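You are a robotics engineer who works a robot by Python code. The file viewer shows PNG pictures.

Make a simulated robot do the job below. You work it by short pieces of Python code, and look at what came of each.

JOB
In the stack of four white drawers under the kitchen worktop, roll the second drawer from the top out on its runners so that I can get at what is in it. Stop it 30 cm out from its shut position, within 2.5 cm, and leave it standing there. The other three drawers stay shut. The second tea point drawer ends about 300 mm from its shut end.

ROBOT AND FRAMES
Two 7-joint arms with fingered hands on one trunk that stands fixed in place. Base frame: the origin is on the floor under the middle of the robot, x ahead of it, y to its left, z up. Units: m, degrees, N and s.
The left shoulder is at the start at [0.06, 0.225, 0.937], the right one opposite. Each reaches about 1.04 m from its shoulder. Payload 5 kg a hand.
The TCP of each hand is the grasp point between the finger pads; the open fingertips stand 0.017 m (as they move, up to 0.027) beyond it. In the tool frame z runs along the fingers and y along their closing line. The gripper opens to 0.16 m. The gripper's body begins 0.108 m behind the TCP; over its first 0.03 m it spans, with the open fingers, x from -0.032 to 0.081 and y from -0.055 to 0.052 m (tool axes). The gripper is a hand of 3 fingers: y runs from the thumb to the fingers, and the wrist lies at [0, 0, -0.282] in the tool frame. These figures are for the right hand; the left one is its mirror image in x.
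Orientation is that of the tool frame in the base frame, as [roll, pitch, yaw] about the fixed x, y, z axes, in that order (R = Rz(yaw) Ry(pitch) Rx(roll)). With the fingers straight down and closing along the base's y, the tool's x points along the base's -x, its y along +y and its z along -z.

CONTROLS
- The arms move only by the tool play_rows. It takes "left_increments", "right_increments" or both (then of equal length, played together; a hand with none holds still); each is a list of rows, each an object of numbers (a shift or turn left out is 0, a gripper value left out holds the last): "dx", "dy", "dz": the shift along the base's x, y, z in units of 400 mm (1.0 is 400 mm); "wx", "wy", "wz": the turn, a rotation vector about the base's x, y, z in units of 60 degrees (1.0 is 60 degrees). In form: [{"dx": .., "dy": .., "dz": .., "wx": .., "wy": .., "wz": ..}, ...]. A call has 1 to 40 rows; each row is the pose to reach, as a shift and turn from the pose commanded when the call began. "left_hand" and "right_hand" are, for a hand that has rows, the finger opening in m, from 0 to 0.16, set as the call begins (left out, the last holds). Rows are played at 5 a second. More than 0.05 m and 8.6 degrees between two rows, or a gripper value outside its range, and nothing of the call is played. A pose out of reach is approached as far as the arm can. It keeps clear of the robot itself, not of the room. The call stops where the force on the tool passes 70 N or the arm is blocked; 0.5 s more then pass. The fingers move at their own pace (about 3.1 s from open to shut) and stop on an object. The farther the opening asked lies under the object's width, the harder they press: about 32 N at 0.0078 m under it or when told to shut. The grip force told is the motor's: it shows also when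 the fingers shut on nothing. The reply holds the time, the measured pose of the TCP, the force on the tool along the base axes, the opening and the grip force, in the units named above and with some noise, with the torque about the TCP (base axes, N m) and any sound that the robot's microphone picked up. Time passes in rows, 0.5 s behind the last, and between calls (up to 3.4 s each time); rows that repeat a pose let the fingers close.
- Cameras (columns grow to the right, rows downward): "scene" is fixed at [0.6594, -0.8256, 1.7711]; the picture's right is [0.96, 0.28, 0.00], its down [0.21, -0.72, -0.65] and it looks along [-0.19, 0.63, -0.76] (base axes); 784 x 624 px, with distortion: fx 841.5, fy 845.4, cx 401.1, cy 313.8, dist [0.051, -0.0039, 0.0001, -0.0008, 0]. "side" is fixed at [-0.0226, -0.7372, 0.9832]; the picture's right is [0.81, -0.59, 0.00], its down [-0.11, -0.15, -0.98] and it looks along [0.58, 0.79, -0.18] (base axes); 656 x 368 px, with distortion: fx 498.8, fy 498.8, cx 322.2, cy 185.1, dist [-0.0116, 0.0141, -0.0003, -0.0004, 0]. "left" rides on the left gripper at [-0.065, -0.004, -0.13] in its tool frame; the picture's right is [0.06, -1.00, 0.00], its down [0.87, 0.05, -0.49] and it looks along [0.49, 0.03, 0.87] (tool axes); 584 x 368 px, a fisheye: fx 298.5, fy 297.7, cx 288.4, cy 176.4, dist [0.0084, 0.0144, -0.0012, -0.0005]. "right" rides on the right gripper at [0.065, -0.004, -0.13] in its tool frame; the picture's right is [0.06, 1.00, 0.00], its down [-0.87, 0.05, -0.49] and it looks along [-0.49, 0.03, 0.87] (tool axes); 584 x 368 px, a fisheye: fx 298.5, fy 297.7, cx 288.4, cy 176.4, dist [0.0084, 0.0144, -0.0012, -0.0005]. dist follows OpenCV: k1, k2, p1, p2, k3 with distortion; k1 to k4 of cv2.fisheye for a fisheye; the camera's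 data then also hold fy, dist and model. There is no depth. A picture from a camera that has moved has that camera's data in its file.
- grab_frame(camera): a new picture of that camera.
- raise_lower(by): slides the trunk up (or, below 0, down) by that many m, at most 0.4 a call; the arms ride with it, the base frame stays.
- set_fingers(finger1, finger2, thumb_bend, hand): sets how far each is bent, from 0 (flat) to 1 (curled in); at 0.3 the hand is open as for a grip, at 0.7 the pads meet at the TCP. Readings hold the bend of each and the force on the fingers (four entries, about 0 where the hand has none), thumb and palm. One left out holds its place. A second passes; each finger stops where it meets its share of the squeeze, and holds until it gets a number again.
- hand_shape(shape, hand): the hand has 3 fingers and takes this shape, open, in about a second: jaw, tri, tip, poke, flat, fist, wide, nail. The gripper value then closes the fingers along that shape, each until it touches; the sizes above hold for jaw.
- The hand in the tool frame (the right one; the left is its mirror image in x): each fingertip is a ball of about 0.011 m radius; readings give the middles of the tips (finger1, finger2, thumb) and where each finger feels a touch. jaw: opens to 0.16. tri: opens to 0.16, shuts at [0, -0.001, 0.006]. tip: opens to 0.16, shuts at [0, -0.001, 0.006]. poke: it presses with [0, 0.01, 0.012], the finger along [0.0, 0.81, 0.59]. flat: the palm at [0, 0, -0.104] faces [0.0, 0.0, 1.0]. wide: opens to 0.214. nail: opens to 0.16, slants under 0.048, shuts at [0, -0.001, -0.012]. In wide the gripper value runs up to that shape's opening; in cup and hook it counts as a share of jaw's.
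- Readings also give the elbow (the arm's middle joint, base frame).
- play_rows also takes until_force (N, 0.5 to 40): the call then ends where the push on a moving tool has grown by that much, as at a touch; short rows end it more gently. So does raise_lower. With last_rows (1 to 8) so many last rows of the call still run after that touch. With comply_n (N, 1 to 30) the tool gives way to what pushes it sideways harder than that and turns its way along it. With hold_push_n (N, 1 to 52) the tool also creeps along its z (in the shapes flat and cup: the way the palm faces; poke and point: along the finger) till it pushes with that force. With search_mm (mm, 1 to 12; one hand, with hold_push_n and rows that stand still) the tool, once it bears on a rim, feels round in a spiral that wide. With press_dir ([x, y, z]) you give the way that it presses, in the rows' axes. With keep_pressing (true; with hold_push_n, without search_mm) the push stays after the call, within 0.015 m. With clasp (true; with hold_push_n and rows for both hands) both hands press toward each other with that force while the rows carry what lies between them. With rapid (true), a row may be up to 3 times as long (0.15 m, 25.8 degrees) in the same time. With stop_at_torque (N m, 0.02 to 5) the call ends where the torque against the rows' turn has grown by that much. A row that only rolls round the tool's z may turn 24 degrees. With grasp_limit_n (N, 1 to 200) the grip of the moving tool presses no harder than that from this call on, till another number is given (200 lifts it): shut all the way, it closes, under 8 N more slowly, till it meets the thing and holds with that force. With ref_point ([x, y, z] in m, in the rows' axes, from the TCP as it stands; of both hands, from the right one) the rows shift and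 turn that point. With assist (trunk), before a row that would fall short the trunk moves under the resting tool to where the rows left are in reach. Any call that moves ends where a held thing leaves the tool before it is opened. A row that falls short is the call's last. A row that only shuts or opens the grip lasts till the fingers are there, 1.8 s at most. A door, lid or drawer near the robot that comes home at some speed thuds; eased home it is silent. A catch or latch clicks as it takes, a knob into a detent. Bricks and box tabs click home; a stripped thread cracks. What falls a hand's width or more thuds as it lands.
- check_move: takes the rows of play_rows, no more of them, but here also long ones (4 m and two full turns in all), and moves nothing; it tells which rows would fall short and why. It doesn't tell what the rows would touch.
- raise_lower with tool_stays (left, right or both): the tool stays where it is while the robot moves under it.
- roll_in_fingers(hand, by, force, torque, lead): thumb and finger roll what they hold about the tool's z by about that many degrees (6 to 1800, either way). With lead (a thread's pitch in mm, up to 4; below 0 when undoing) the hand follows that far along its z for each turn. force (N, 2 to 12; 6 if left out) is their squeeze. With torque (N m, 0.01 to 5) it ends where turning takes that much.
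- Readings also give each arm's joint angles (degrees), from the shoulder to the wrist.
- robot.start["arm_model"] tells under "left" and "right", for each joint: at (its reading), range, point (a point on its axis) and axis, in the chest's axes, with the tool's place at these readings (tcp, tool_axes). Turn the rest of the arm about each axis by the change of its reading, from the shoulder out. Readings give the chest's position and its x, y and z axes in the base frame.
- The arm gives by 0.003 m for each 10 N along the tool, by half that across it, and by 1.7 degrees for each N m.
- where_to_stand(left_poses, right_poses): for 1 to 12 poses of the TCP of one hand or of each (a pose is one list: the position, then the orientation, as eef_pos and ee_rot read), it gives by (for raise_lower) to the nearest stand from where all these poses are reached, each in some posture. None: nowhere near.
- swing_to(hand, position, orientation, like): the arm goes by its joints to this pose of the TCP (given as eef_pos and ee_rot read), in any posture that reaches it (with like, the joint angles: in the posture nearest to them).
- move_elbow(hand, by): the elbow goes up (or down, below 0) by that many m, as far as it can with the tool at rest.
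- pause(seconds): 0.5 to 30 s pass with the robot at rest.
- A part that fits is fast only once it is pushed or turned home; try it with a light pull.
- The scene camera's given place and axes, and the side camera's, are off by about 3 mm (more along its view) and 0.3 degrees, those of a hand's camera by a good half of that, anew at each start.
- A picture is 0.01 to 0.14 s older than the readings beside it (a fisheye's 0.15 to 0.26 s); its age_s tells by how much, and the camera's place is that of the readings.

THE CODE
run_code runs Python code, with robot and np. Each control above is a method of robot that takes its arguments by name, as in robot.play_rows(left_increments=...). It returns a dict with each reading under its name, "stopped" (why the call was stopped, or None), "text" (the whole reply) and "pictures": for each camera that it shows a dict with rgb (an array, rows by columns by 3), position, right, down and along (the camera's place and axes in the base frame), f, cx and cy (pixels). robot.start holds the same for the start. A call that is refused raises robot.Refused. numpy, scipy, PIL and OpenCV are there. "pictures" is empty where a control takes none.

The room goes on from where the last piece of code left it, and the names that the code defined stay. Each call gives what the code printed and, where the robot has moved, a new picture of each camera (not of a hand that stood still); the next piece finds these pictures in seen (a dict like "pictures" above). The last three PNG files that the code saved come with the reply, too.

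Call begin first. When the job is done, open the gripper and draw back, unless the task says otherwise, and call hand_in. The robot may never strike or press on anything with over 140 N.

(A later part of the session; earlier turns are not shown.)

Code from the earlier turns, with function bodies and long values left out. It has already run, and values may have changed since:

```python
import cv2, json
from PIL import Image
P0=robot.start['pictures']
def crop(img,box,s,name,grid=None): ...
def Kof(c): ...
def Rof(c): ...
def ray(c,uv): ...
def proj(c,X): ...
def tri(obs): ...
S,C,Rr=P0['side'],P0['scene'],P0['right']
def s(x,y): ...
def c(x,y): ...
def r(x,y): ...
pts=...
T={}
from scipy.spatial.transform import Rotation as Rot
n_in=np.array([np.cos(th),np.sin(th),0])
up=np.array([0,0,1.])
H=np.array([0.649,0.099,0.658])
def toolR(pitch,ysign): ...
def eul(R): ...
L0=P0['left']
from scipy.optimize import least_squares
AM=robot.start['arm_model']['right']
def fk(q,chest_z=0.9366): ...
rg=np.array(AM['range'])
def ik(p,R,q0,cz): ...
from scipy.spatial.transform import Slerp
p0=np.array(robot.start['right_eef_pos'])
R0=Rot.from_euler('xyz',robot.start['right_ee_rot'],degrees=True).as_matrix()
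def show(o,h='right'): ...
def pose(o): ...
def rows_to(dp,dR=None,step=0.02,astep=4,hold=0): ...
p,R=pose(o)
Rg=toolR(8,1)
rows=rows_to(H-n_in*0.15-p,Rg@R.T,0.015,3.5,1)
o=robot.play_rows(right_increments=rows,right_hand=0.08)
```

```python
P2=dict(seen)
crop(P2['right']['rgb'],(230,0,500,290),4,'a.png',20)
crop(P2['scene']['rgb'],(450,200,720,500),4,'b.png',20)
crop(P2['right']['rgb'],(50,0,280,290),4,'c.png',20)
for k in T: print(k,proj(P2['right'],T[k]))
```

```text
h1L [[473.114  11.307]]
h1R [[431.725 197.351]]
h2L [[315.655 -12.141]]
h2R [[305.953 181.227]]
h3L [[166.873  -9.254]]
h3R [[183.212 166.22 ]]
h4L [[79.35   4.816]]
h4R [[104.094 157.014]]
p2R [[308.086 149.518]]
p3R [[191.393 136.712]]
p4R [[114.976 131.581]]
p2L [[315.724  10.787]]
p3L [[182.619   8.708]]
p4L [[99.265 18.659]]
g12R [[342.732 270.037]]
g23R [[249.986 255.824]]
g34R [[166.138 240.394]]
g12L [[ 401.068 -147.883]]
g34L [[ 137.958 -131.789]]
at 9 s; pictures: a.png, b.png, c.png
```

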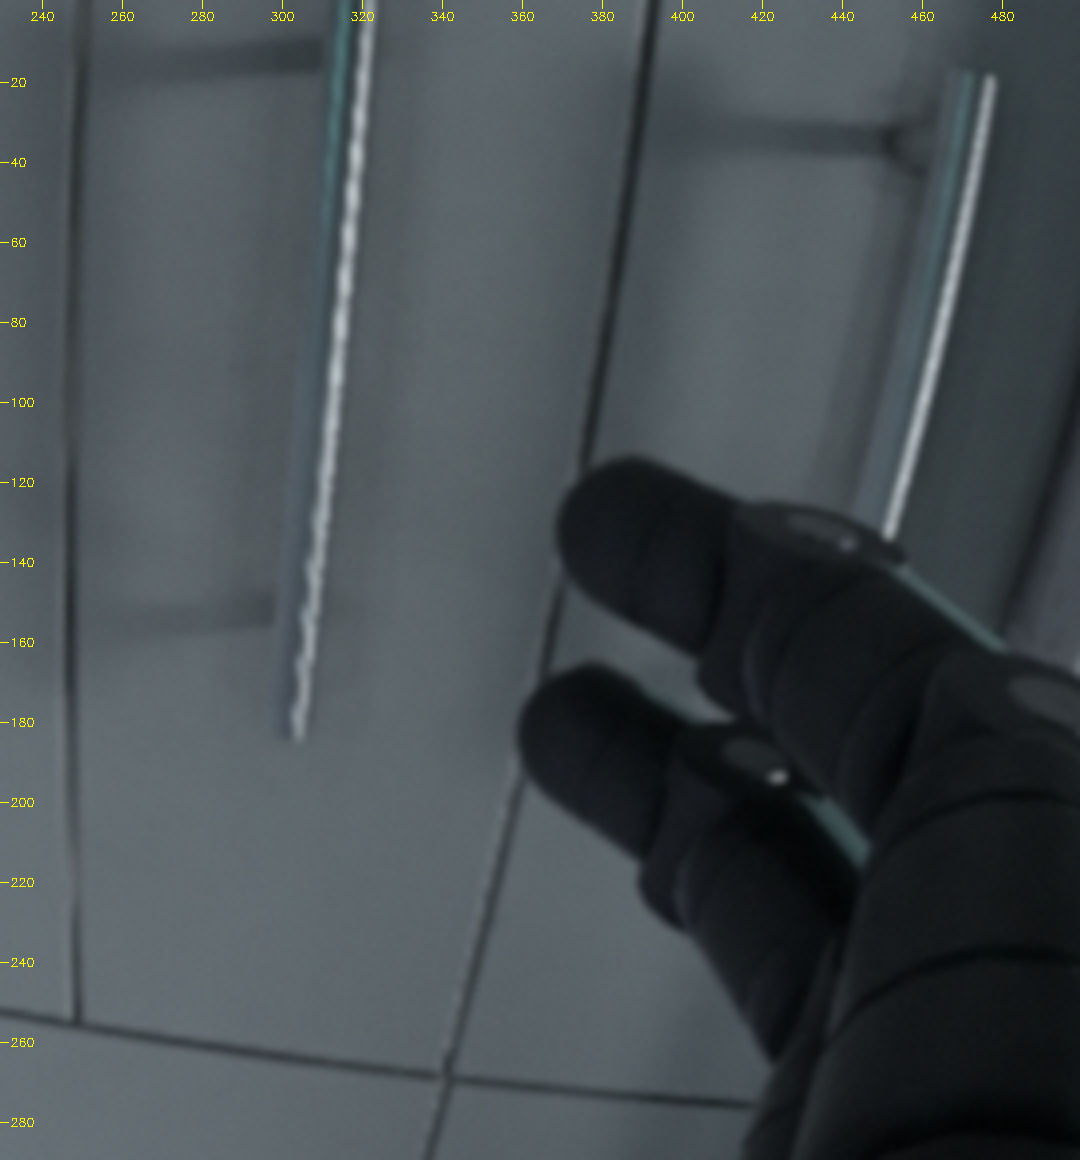

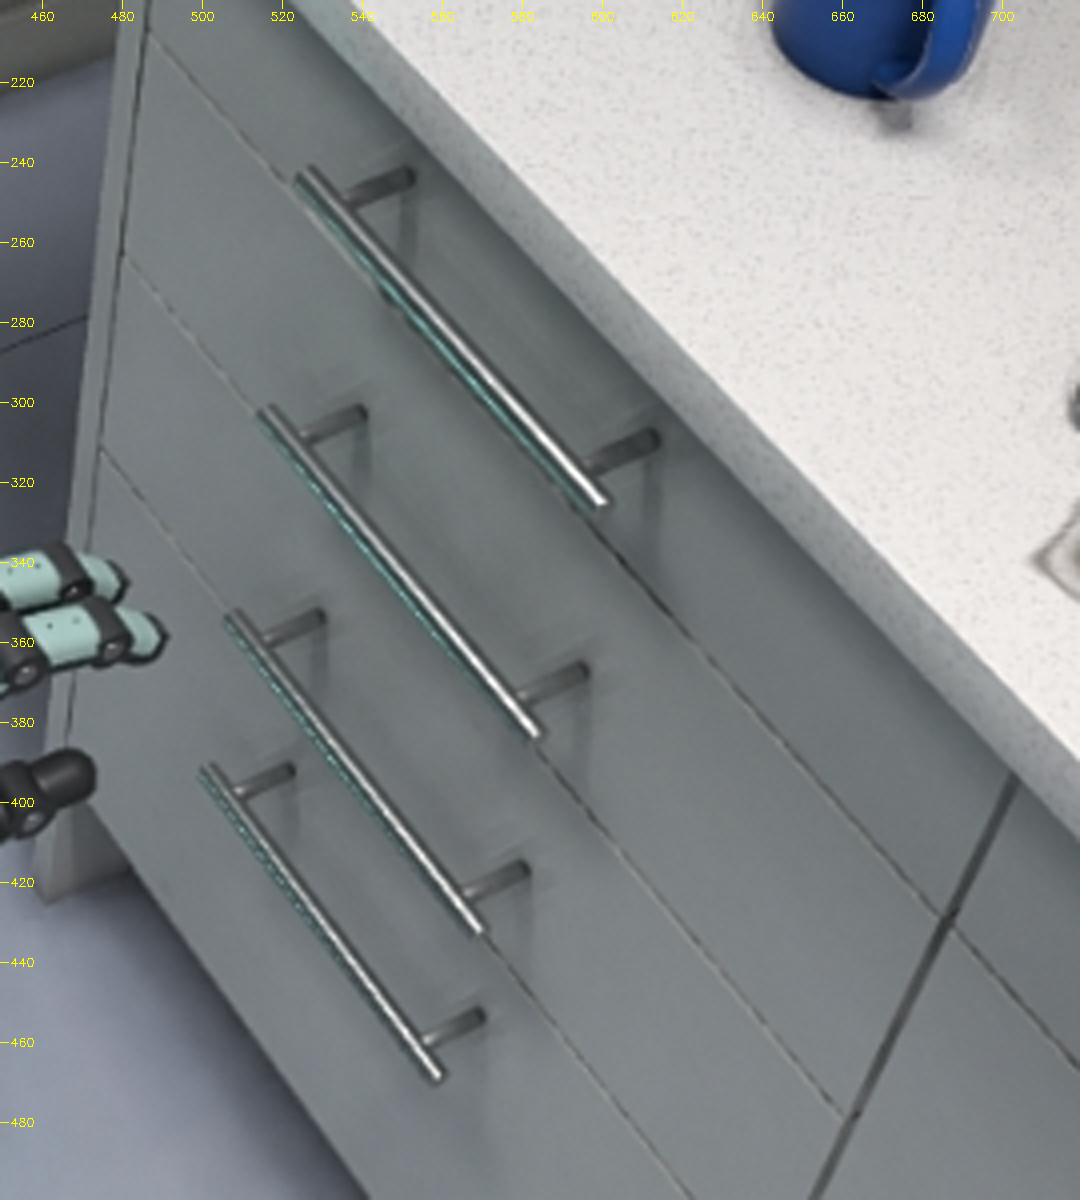

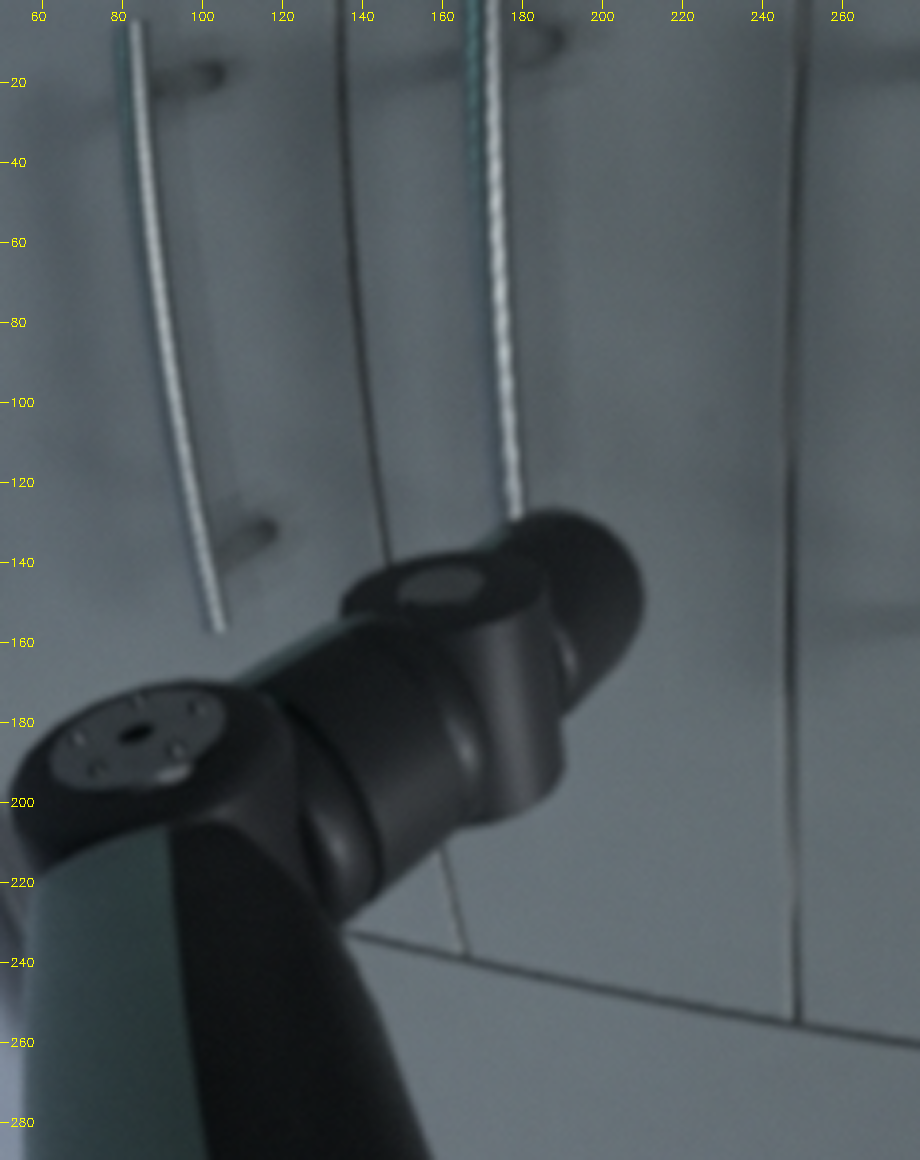

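```python
R2=P2['right']
def ra(x,y): return (R2,(230+x/4-.375,y/4-.375))
def rc(x,y): return (R2,(50+x/4-.375,y/4-.375))
obs={k:list(v) for k,v in pts.items()}
def add(k,*a): obs.setdefault(k,[]).extend(a)
add('h1L',ra(971,73));add('h2R',ra(291,741));add('h4L',rc(130,21));add('h4R',rc(215,632))
add('p4L',rc(211,74));add('p4R',rc(262,532));add('p3L',rc(545,41));add('p1L',ra(912,146),c(409,177));add('p1R',c(653,438))
add('g12R',ra(446,1078));add('g23R',ra(79,1023));add('g34R',rc(468,959))
add('h2L',c(265,409));add('h3L',c(231,615));add('h4L',c(206,768));add('p2L',c(361,412));add('p3L',c(320,616));add('p4L',c(290,770))
add('g23L',c(123,254),s(106,602));add('g34L',c(101,448))
names=['th','nf','so','tL','tR','hL','hR','pL','pR','z1','z2','z3','z4','g12','g23','g34']
x0=np.array([44,0.575,0.039,0.10,0.65,0.28,0.48,0.30,0.46,0.806,0.658,0.512,0.388,0.732,0.586,0.438])
def model(x):
    m=dict(zip(names,x));a=np.radians(m['th']);n=np.array([np.cos(a),np.sin(a),0]);t=np.array([np.sin(a),-np.cos(a),0]);D={}
    for i in '1234':
        for sd in 'LR':
            D['h'+i+sd]=n*(m['nf']-m['so'])+t*m['h'+sd]+up*m['z'+i]
            D['p'+i+sd]=n*(m['nf']-0.002)+t*m['p'+sd]+up*m['z'+i]
    for g in ('g12','g23','g34'):
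        for sd in 'LR': D[g+sd]=n*m['nf']+t*m['t'+sd]+up*m[g]
    return D,n,t,m
def adj(cam,e):
    Rc=Rof(cam);Rn=Rc@Rot.from_rotvec(e[3:]).as_matrix();c2=dict(cam);c2['position']=cam['position']+Rc@e[:3]
    c2['right'],c2['down'],c2['along']=Rn.T;return c2
def ci(cam): return 0 if cam['f']>800 else (1 if cam['f']>400 else 2)
sig=np.array([[.003,.003,.006]+[np.radians(.3)]*3]*2+[[.002,.002,.003]+[np.radians(.2)]*3])
def res(x):
    D,_,_,_=model(x[:16]);E=x[16:].reshape(3,6);r_=[]
    for k,v in obs.items():
        for cam,uv in v: r_+=list((proj(adj(cam,E[ci(cam)]),D[k])[0]-uv)/0.6)
    return np.r_[r_,(E/sig).ravel()]
sol=least_squares(res,np.r_[x0,np.zeros(18)],x_scale='jac',loss='soft_l1')
cov=np.linalg.inv(sol.jac.T@sol.jac)
for i,k in enumerate(names):print(k,round(sol.x[i],4),round(np.sqrt(cov[i,i]),4))
E=sol.x[16:].reshape(3,6);print(E/sig);print(np.sqrt(np.mean(sol.fun[:-18]**2))*0.6,np.abs(sol.fun).max())
D,n_in,t_r,M=model(sol.x[:16]);H=(D['h2L']+D['h2R'])/2;print(H.round(4).tolist(),n_in)
print(o['right_fingertips'])
```

```text
th 45.0886 0.149
nf 0.566 0.002
so 0.0385 0.0005
tL 0.1228 0.0027
tR 0.6627 0.0025
hL 0.2919 0.0022
hR 0.4913 0.0022
pL 0.3123 0.0022
pR 0.4723 0.0022
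z1 0.8052 0.0012
z2 0.659 0.0015
z3 0.5129 0.0021
z4 0.3891 0.0026
g12 0.7308 0.0014
g23 0.586 0.0019
g34 0.4411 0.0024
[[-0.207  0.582 -0.343 -1.333  0.362 -0.97 ]
 [-0.303  0.093  0.983  0.371  0.144  0.852]
 [ 0.227  0.254 -0.2   -0.027 -0.602 -0.954]]
0.557539328651366 4.749786458111771
[0.6497, 0.0971, 0.659] [0.706 0.708 0.   ]
[[0.0152, 0.0502, 0.0057], [-0.0155, 0.05, 0.0061], [-0.0002, -0.0515, 0.0049]]
at 9 s; pictures: none, as the robot has not moved
```

```python
p,R=pose(o);Rg=toolR(8,1)
o=robot.play_rows(right_increments=rows_to(H-n_in*0.04-p,Rg@R.T,0.012,3,2),right_hand=0.06);show(o)
p,R=pose(o);print('rel n,t,z',(p-H)@n_in,(p-H)@t_r,(p-H)[2])
g=robot.grab_frame(camera='right');cam=g['pictures']['right']
im=cv2.resize(cam['rgb'],None,fx=2,fy=2,interpolation=cv2.INTER_CUBIC)
for u in np.linspace(0,1,21):
    q=proj(adj(cam,E[2]),D['h2L']*(1-u)+D['h2R']*u)[0];cv2.circle(im,(int(q[0]*2+.5),int(q[1]*2+.5)),2,(255,0,0) if abs(u-.5)>.01 else (255,255,0),-1)
Image.fromarray(im).save('a.png')
```

```text
t 11.3 stopped None
   eef_pos [0.6223, 0.0708, 0.6579]
   ee_rot [97.7, 0.0, 135.2]
   contact_force [0.0, -0.6, 0.0]
   ft_torque [-0.02, 0.03, -0.01]
   gripper_width 0.0604
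   grasp_force 0.0
   finger forces [0.0, 0.0, 0.0, 0.0, 0.0, 0.0]
   joint angles [52.9, 108.3, 43.6, 103.9, -48.5, -34.3, -60.0]
   elbow [0.3073, -0.4359, 0.8287]
   chest [0.0011, 0.0003, 1.0664]
   ["right joints allow a turn about the tool's z of: [260.0, -250.0]"]
rel n,t,z -0.037959841895184206 -0.0008489366220927319 -0.001104559296857377
at 11 s; pictures: scene, right, side, a.png
```

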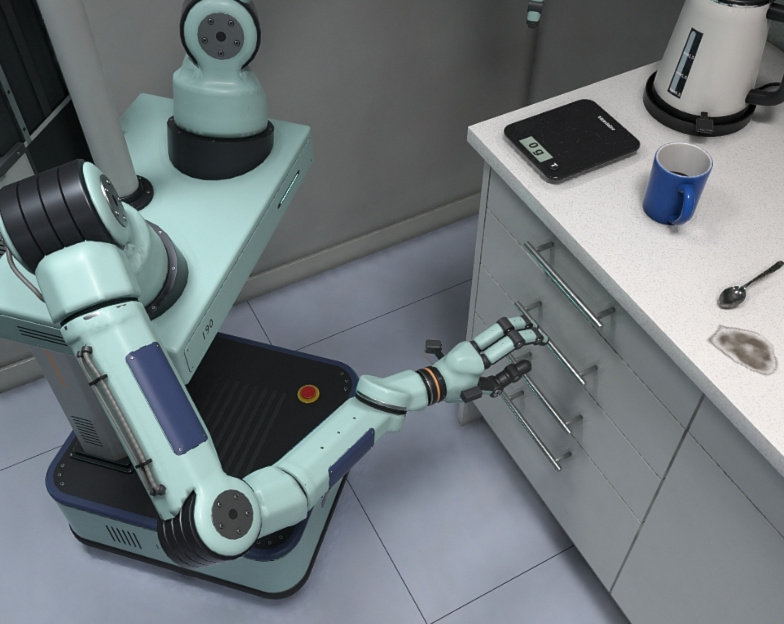

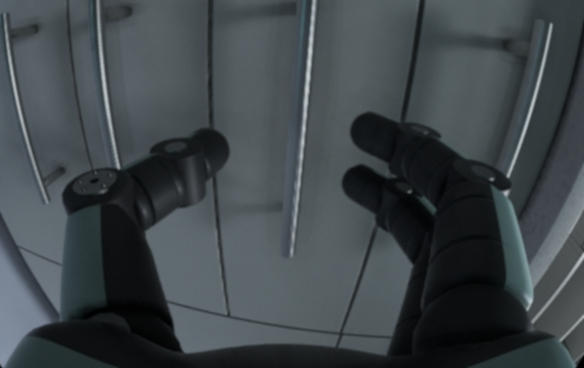

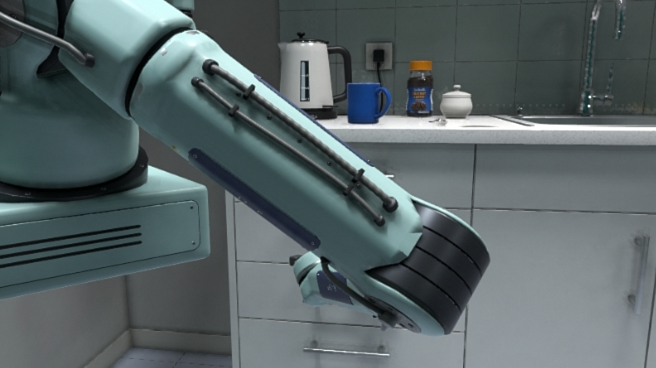

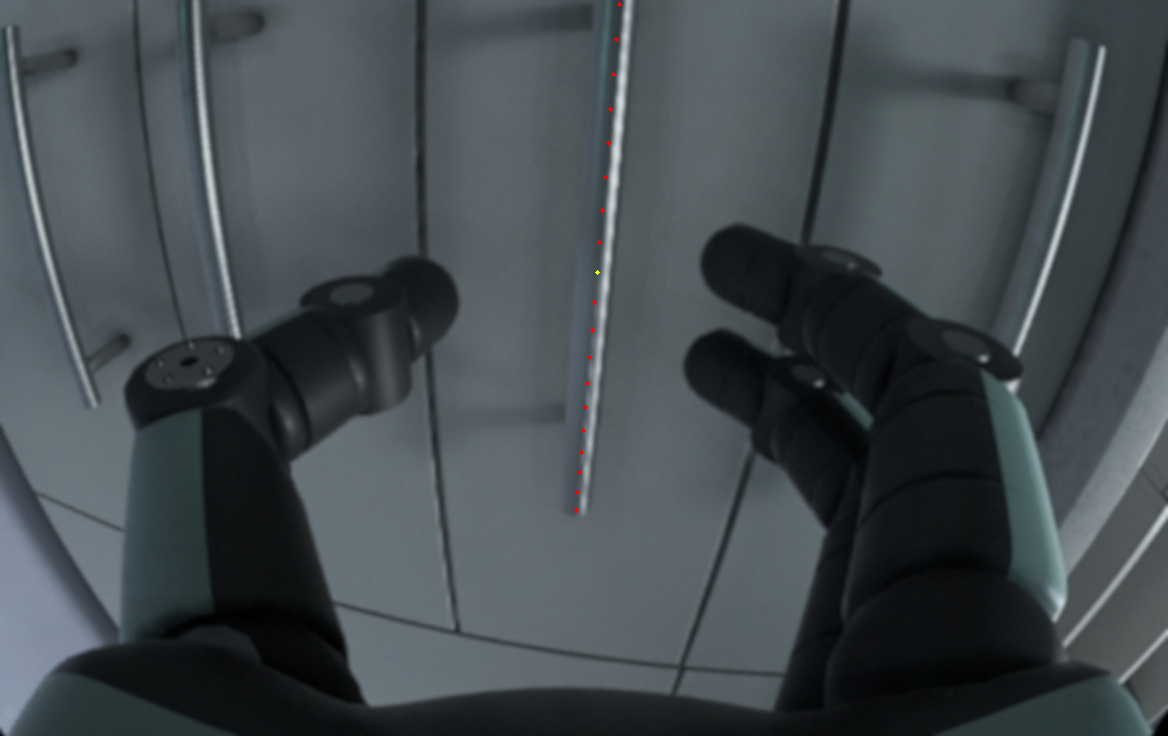

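```python
P3=dict(seen)
p,R=pose(g) if 'right_eef_pos' in g else pose(o)
print('rel',(p-H)@n_in,(p-H)@t_r,(p-H)[2])
o=robot.play_rows(right_increments=rows_to(n_in*0.046,None,0.005,3,2),until_force=6);show(o)
p,R=pose(o);print('rel n,t,z',(p-H)@n_in,(p-H)@t_r,(p-H)[2])
if o['stopped'] is None:
    o=robot.play_rows(right_increments=[{'dx':0.0}]*10,right_hand=0.0,grasp_limit_n=25);show(o)
    p,R=pose(o);print('rel n,t,z',(p-H)@n_in,(p-H)@t_r,(p-H)[2]);print(o['text'])
```

```text
rel -0.037959841895184206 -0.0008489366220927319 -0.001104559296857377
t 13.9 stopped None
   eef_pos [0.655, 0.1035, 0.6582]
   ee_rot [97.7, 0.0, 135.2]
   contact_force [-0.2, 0.1, -0.1]
   ft_torque [-0.03, 0.03, 0.01]
   gripper_width 0.0604
   grasp_force 0.0
   finger forces [0.0, 0.1, 0.0, 0.0, 0.0, 0.0]
   joint angles [44.2, 108.0, 44.1, 97.3, -46.6, -37.0, -54.1]
   elbow [0.3457, -0.3972, 0.8427]
   chest [0.001, 0.0002, 1.0664]
   ["right joints allow a turn about the tool's z of: [250.0, -250.0]"]
rel n,t,z 0.00828488633467739 -0.000777445739839698 -0.00080455929685741
t 18.5 stopped None
   eef_pos [0.6574, 0.1055, 0.6567]
   ee_rot [97.7, 0.0, 135.2]
   contact_force [5.1, 5.5, -0.4]
   ft_torque [0.05, -0.04, 0.0]
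   gripper_width 0.0003
   grasp_force 24.9
   finger forces [7.6, 7.2, 0.1, 0.0, 17.5, 0.0]
   joint angles [43.9, 108.3, 44.2, 96.8, -46.7, -36.8, -54.0]
   elbow [0.3467, -0.3958, 0.8438]
   chest [0.0015, 0.0005, 1.0664]
   ["right joints allow a turn about the tool's z of: [250.0, -250.0]"]
rel n,t,z 0.011395715201015124 -0.0004897935812180513 -0.002304559296857467
clock: 18.5
left_eef_pos: [0.5003, 0.6226, 0.9867]
left_ee_rot: [-180.0, 0.0, -180.0]
left_contact_force: [-0.2, -0.2, -1.4]
left_mean force: [0.05, 0.09, 0.08]
left_ft_torque: [0.02, 0.0, 0.01]
left_gripper_width: 0.1599
left_grasp_force: 0.0
left_shape: jaw
left_bend: [0.3, 0.3, 0.3]
left_finger forces: [0.0, 0.1, 0.0, 0.0, 0.1, 0.0]
left_fingertips: [[-0.0147, 0.0916, 0.0064], [0.0153, 0.0915, 0.0062], [-0.0002, -0.0922, 0.0051]]
left_joint angles: [26.4, 21.5, -11.5, 80.5, -35.2, 78.8, 34.8]
left_elbow: [0.2208, 0.431, 1.3734]
right_eef_pos: [0.6574, 0.1055, 0.6567]
right_ee_rot: [97.7, 0.0, 135.2]
right_contact_force: [5.1, 5.5, -0.4]
right_mean force: [2.39, 2.28, 0.03]
right_ft_torque: [0.05, -0.04, 0.0]
right_gripper_width: 0.0003
right_grasp_force: 24.9
right_shape: jaw
right_bend: [0.72, 0.72, 0.7]
right_finger forces: [7.6, 7.2, 0.1, 0.0, 17.5, 0.0]
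right_fingertips: [[0.0149, 0.0053, 0.0038], [-0.0147, 0.0054, 0.003], [0.0006, -0.0089, 0.0028]]
right_touch: [[0.0146, 0.0031, -0.0037], [-0.0139, 0.0033, -0.0044], [0.0001, -0.0039, -0.0059]]
right_joint angles: [43.9, 108.3, 44.2, 96.8, -46.7, -36.8, -54.0]
right_elbow: [0.3467, -0.3958, 0.8438]
right joints allow a turn about the tool's z of: [250.0, -250.0]
trunk travel left (down, up): [-0.455, 0.135]
chest position: [0.0015, 0.0005, 1.0664]
chest axes: [[1.0, 0.0, -0.0007], [0.0, 1.0, -0.0004], [0.0007, 0.0004, 1.0]]
at 19 s; pictures: scene, right, side
```

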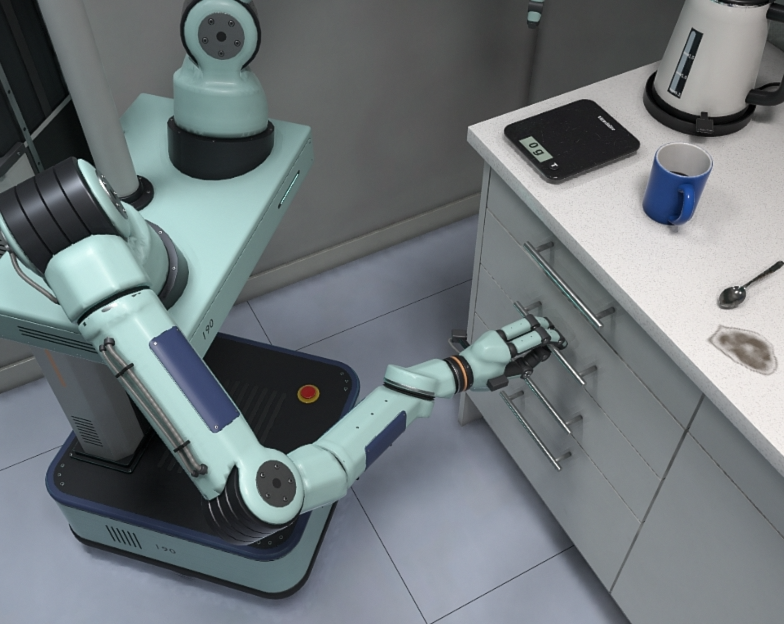

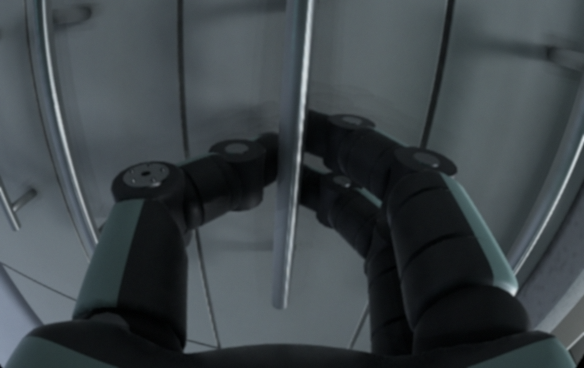

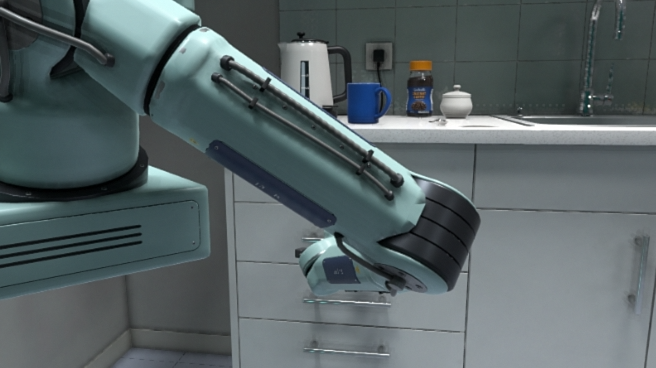

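```python
P4=dict(seen);pg,_=pose(o)
def rel(o):
    p,R=pose(o);F=np.array(o['right_contact_force']);print('rel n,t,z',np.round([(p-H)@n_in,(p-H)@t_r,(p-H)[2]],4).tolist(),'F n,t,z',np.round([F@n_in,F@t_r,F[2]],1),'tips',o['right_fingertips'],o.get('right_touch'))
o=robot.play_rows(right_increments=rows_to(-n_in*0.04,None,0.003,3,2),until_force=25);show(o);rel(o)
```

```text
t 21.9 stopped None
   eef_pos [0.627, 0.075, 0.6574]
   ee_rot [97.9, 0.0, 134.9]
   contact_force [2.6, 3.3, -0.4]
   ft_torque [0.04, -0.04, 0.01]
   gripper_width 0.0001
   grasp_force 24.9
   finger forces [0.0, 0.1, 0.0, 0.0, 17.9, 0.1]
   joint angles [49.0, 106.2, 41.4, 102.6, -48.1, -38.5, -54.1]
   elbow [0.3268, -0.4297, 0.843]
   chest [0.0014, 0.0004, 1.0664]
   ["right joints allow a turn about the tool's z of: [260.0, -250.0]"]
rel n,t,z [-0.0317, -0.0005, -0.0016] F n,t,z [ 4.2 -0.5 -0.4] tips [[0.0152, 0.003, 0.0041], [-0.0144, 0.0026, 0.0039], [-0.0002, -0.0066, 0.0022]] [None, None, [-0.0002, -0.0022, -0.0042]]
at 22 s; pictures: scene, right, side
```

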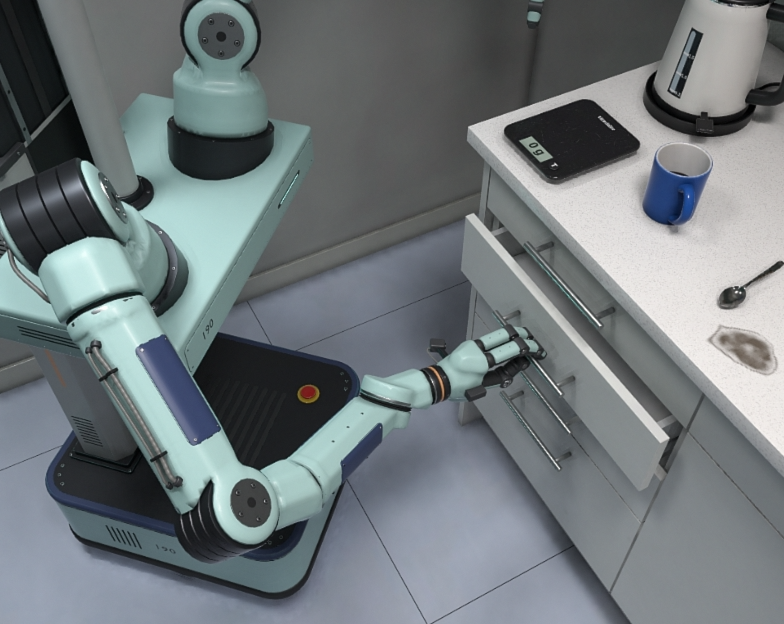

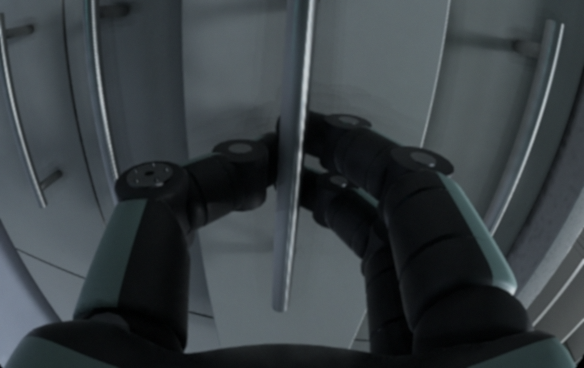

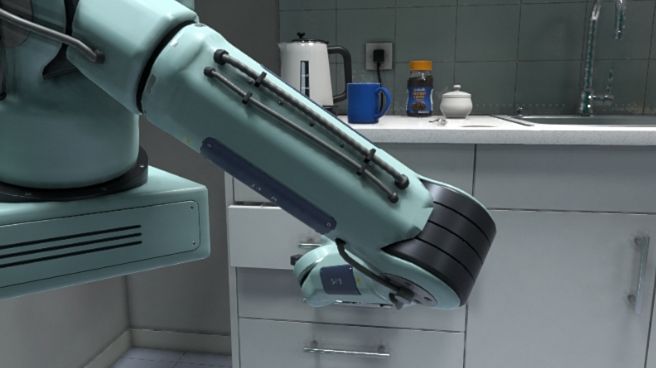

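```python
print(robot.check_move(right_increments=rows_to(-n_in*0.34,None,0.02))['text'])
o=robot.play_rows(right_increments=rows_to(-n_in*0.13,None,0.004,3,2),until_force=15);show(o);rel(o)
```

```text
every row is in reach
right fingertips at the last pose, as now bent (base frame): [[0.379, -0.153, 0.661], [0.4, -0.174, 0.661], [0.388, -0.165, 0.652]]
t 29.1 stopped None
   eef_pos [0.5364, -0.0163, 0.6573]
   ee_rot [97.7, -0.2, 135.1]
   contact_force [2.1, 3.6, -0.7]
   ft_torque [0.07, -0.05, -0.03]
   gripper_width 0.0001
   grasp_force 25.1
   finger forces [0.0, 0.0, 0.1, 0.0, 19.0, 0.0]
   joint angles [64.6, 99.1, 32.8, 116.6, -59.3, -40.2, -50.5]
   elbow [0.2459, -0.5163, 0.8608]
   chest [0.0013, 0.0003, 1.0668]
   ["right joints allow a turn about the tool's z of: [310.0, -250.0]"]
rel n,t,z [-0.1603, -0.0002, -0.0017] F n,t,z [ 4.  -1.1 -0.7] tips [[0.0152, 0.003, 0.0041], [-0.0144, 0.0026, 0.0039], [-0.0002, -0.0066, 0.0022]] [None, None, [0.0005, -0.0024, -0.0032]]
at 29 s; pictures: scene, right, side
```

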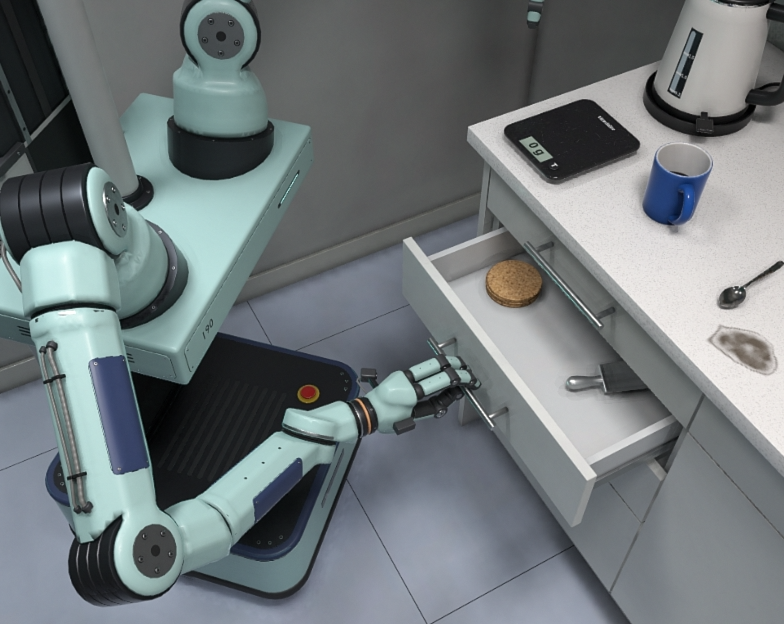

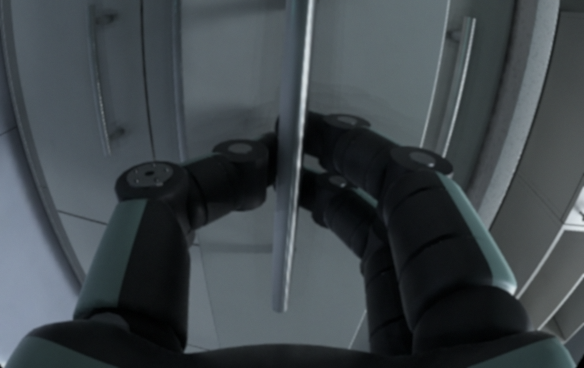

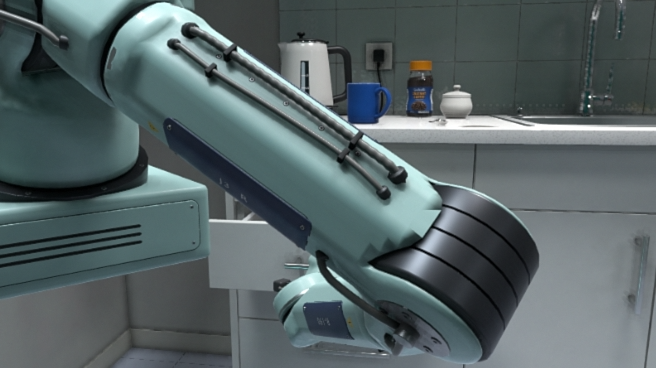

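```python
P5=dict(seen)
p,_=pose(o);out=(pg-p)@n_in;print('out',out)
o=robot.play_rows(right_increments=rows_to(-n_in*(0.299-out),None,0.004,3,3),until_force=12);show(o);rel(o)
p,_=pose(o);print('out',(pg-p)@n_in)
```

```text
out 0.17168619582440656
t 36.3 stopped None
   eef_pos [0.4463, -0.1073, 0.6568]
   ee_rot [97.8, -0.1, 135.1]
   contact_force [3.4, 2.4, -2.4]
   ft_torque [0.07, -0.06, 0.03]
   gripper_width 0.0001
   grasp_force 25.1
   finger forces [0.1, 0.0, 0.0, 0.0, 21.7, 0.0]
   joint angles [77.8, 89.6, 23.6, 124.3, -79.1, -42.7, -37.2]
   elbow [0.1587, -0.5782, 0.903]
   chest [-0.0001, 0.0002, 1.0682]
   ["right joints allow a turn about the tool's z of: [210.0, -220.0]"]
rel n,t,z [-0.2883, 0.0002, -0.0022] F n,t,z [ 4.1  0.7 -2.4] tips [[0.0148, 0.002, 0.0044], [-0.0154, 0.0016, 0.0042], [-0.0002, -0.0066, 0.0022]] [None, None, [-0.0002, -0.0028, -0.0032]]
out 0.2997440646963019
at 36 s; pictures: scene, right, side
```

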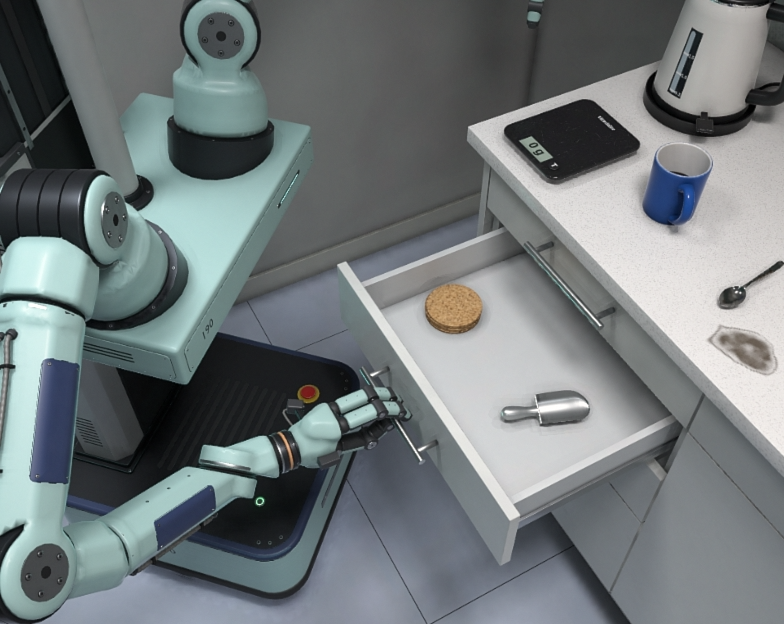

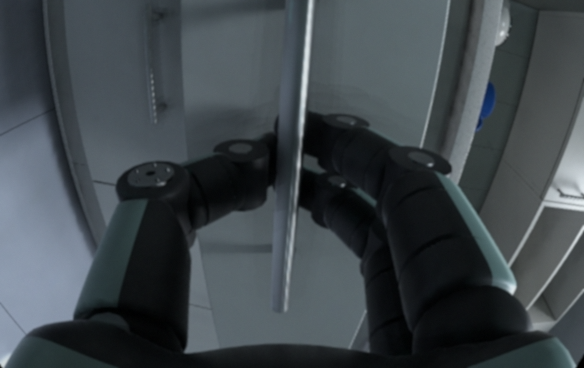

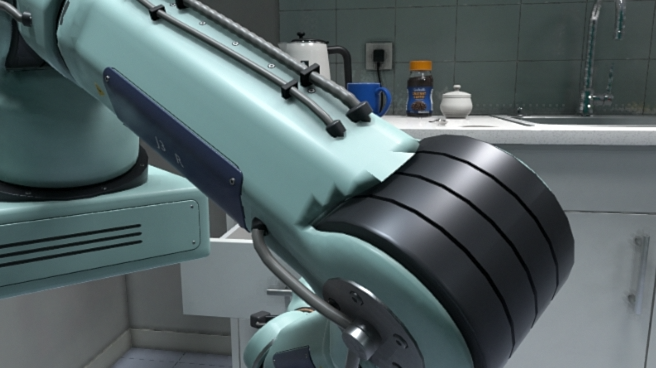

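```python
o=robot.play_rows(right_increments=[{'dx':0.0}]*9,right_hand=0.06);show(o);rel(o)
if o['right_gripper_width']>0.05:
    o=robot.play_rows(right_increments=rows_to(-n_in*0.06,None,0.005,3,2),until_force=5);show(o);rel(o)
cam=robot.grab_frame(camera='scene')['pictures']['scene']
box=(320,240,560,580);sc=3
crop(cam['rgb'],box,sc,'a.png',20)
im=np.array(Image.open('a.png'))
for d,col in ((0.275,(0,0,255)),(0.30,(255,0,0)),(0.325,(0,200,0))):
    for k in ('h2L','h2R','g12L','g12R','g23L','g23R'):
        q=proj(adj(cam,E[0]),D[k]-n_in*d)[0];cv2.circle(im,(int((q[0]-box[0]+.5)*sc),int((q[1]-box[1]+.5)*sc)),3,col,-1)
Image.fromarray(im).save('a.png')
```

```text
t 40.4 stopped None
   eef_pos [0.4472, -0.105, 0.656]
   ee_rot [97.8, 0.0, 135.1]
   contact_force [0.2, 0.2, 0.7]
   ft_torque [0.0, 0.0, -0.02]
   gripper_width 0.0592
   grasp_force 0.1
   finger forces [0.0, 0.0, 0.0, 0.0, 0.1, 0.0]
   joint angles [77.6, 89.8, 23.6, 124.0, -79.2, -42.8, -37.1]
   elbow [0.1617, -0.5804, 0.9033]
   chest [-0.0005, 0.0001, 1.0682]
   ["right joints allow a turn about the tool's z of: [210.0, -220.0]"]
rel n,t,z [-0.2861, -0.0007, -0.003] F n,t,z [0.3 0.  0.7] tips [[0.0149, 0.0397, 0.0059], [-0.0149, 0.0403, 0.0052], [0.0005, -0.042, 0.005]] None
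t 43.4 stopped None
   eef_pos [0.4021, -0.1496, 0.6601]
   ee_rot [97.8, 0.0, 135.1]
   contact_force [0.1, -1.2, -0.1]
   ft_torque [-0.01, 0.0, 0.01]
   gripper_width 0.0592
   grasp_force 0.1
   finger forces [0.1, 0.0, 0.0, 0.0, 0.0, 0.0]
   joint angles [81.9, 83.9, 18.4, 125.8, -88.5, -47.4, -28.1]
   elbow [0.1259, -0.5989, 0.9385]
   chest [-0.0005, 0.0002, 1.0682]
   ["right joints allow a turn about the tool's z of: [200.0, -140.0]"]
rel n,t,z [-0.3495, -0.0012, 0.0011] F n,t,z [-0.8  0.9 -0.1] tips [[0.0149, 0.0397, 0.0059], [-0.0149, 0.0403, 0.0052], [0.0005, -0.042, 0.005]] None
at 43 s; pictures: scene, right, side, a.png
```

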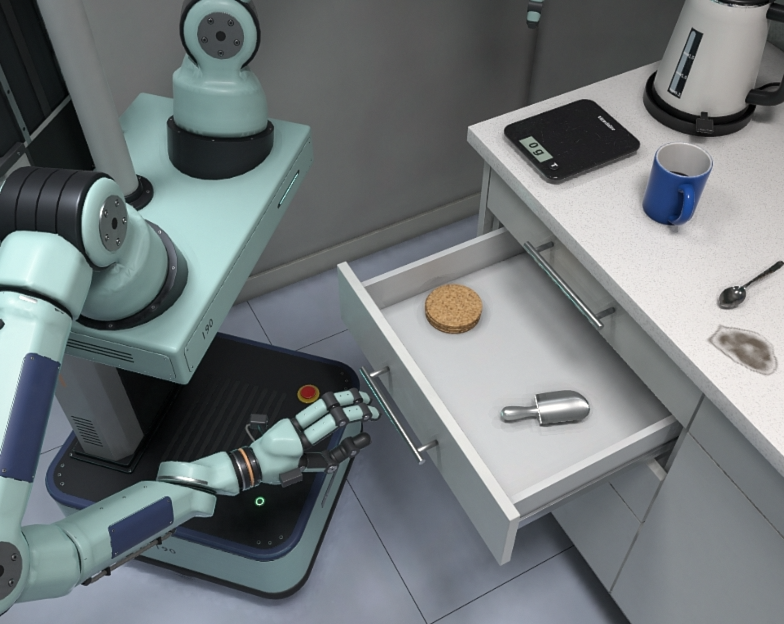

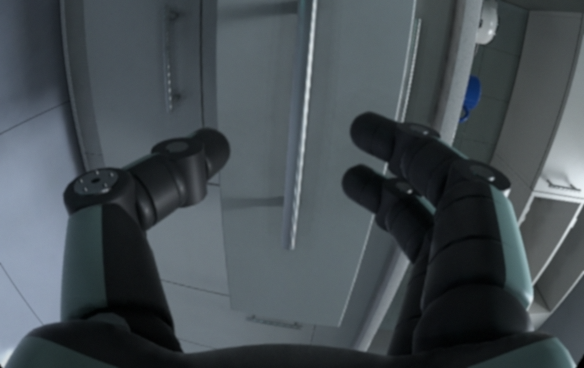

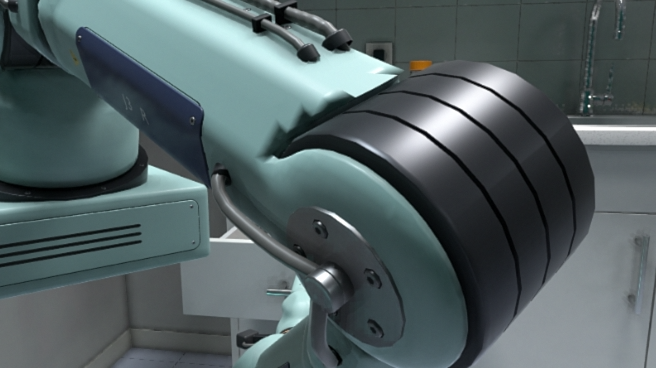

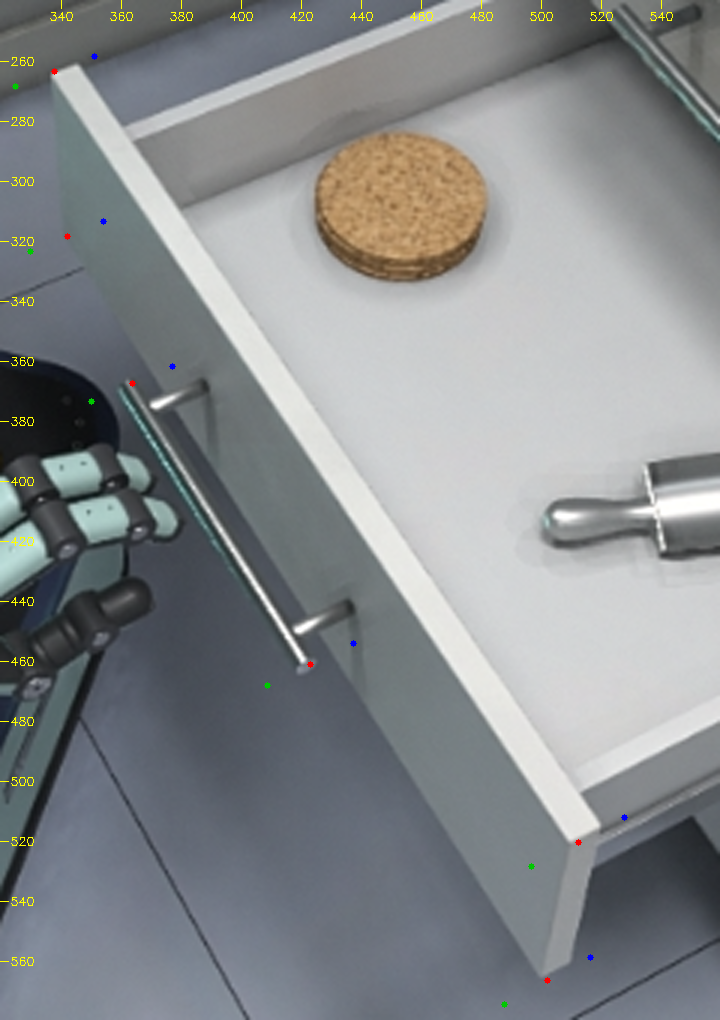

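```python
p,R=pose(o)
Rm=toolR(35,1)
rows=rows_to(np.array([0,0,0.13])+t_r*0.08,Rm@R.T,0.01,2.5,1)
ck=robot.check_move(right_increments=rows)['text'];print(ck)
if ck.startswith('every'):
    o=robot.play_rows(right_increments=rows);show(o);rel(o)
p,R=pose(o)
rows=rows_to(np.array([0.46,-0.42,0.92])-p,R0@R.T,0.012,3,1);print(len(rows))
print(robot.check_move(right_increments=rows)['text'])
```

```text
every row is in reach
right fingertips at the last pose, as now bent (base frame): [[0.468, -0.176, 0.818], [0.489, -0.197, 0.818], [0.445, -0.221, 0.752]]
t 47.0 stopped None
   eef_pos [0.4595, -0.2051, 0.7879]
   ee_rot [125.0, -0.1, 135.1]
   contact_force [0.1, 0.5, 0.3]
   ft_torque [0.0, -0.02, -0.04]
   gripper_width 0.0592
   grasp_force 0.0
   finger forces [0.1, 0.0, 0.1, 0.0, 0.0, 0.1]
   joint angles [67.6, 44.0, 34.1, 145.6, -41.8, -27.8, -41.0]
   elbow [0.1959, -0.5713, 1.2231]
   chest [-0.0006, -0.0001, 1.0681]
   ["right joints allow a turn about the tool's z of: [340.0, -250.0]"]
rel n,t,z [-0.3483, 0.0786, 0.1289] F n,t,z [ 0.4 -0.3  0.3] tips [[0.0149, 0.0397, 0.0059], [-0.0149, 0.0403, 0.0052], [0.0005, -0.042, 0.005]] None
25
every row is in reach
right fingertips at the last pose, as now bent (base frame): [[0.445, -0.382, 0.915], [0.475, -0.382, 0.915], [0.46, -0.464, 0.916]]
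at 47 s; pictures: scene, right, side
```

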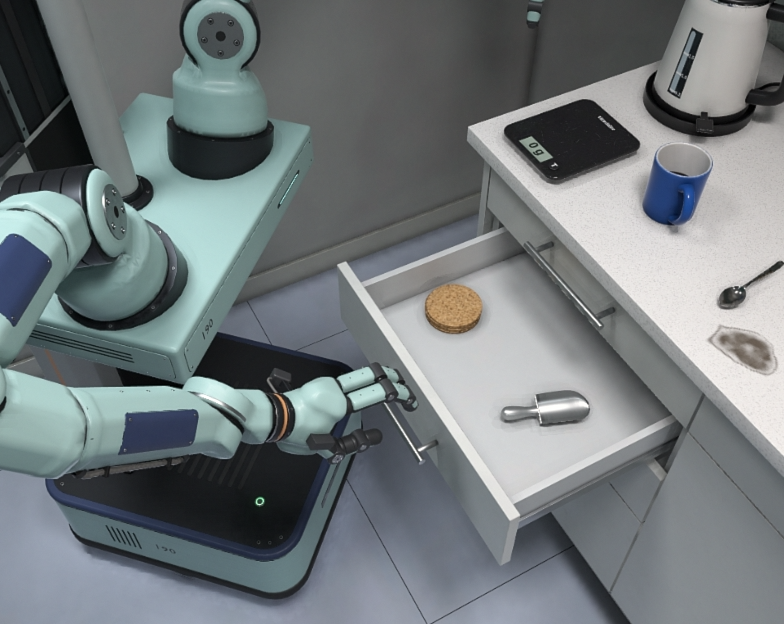

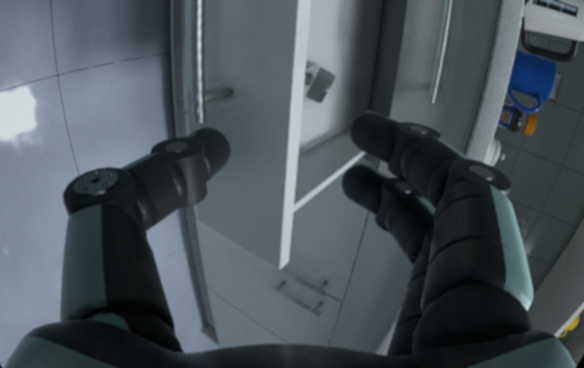

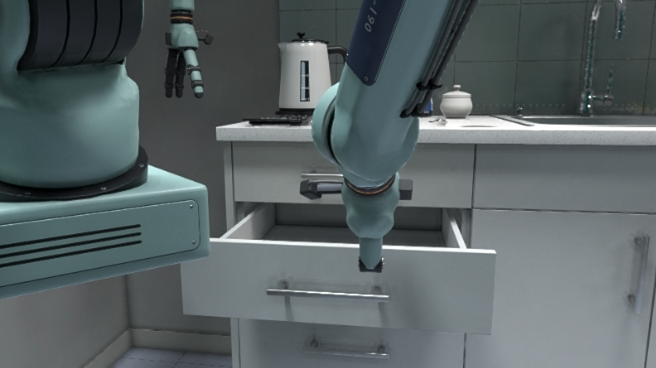

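```python
o=robot.play_rows(right_increments=rows,right_hand=0.16);show(o)
o=robot.pause(seconds=5)
cs=robot.grab_frame(camera='side')['pictures']['side'];cc=robot.grab_frame(camera='scene')['pictures']['scene']
def overlay(cam,e,box,sc,name):
    crop(cam['rgb'],box,sc,name,20);im=np.array(Image.open(name))
    for d,col,ks in ((0.30,(255,0,0),('h2L','h2R','g12L','g12R','g23L','g23R')),(0,(255,255,0),('h1L','h1R','h3L','h3R','h4L','h4R'))):
        for k in ks:
            q=proj(adj(cam,e),D[k]-n_in*d)[0];cv2.circle(im,(int((q[0]-box[0]+.5)*sc),int((q[1]-box[1]+.5)*sc)),2,col,-1)
    Image.fromarray(im).save(name)
overlay(cs,E[1],(170,110,520,368),3,'a.png');overlay(cc,E[0],(320,220,720,600),3,'b.png')
```

```text
t 52.3 stopped None
   eef_pos [0.4602, -0.4218, 0.9204]
   ee_rot [-180.0, 0.0, -179.8]
   contact_force [-0.6, -0.4, -0.2]
   ft_torque [0.01, -0.01, 0.0]
   gripper_width 0.1596
   grasp_force 0.1
   finger forces [0.0, 0.1, 0.0, 0.1, 0.0, 0.0]
   joint angles [72.9, 24.1, 66.6, 116.4, -69.6, 72.0, -91.1]
   elbow [0.145, -0.4967, 1.3505]
   chest [-0.0005, 0.0003, 1.0681]
   ["right joints allow a turn about the tool's z of: [270.0, -80.0]"]
at 57 s; pictures: scene, right, side, a.png, b.png
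```

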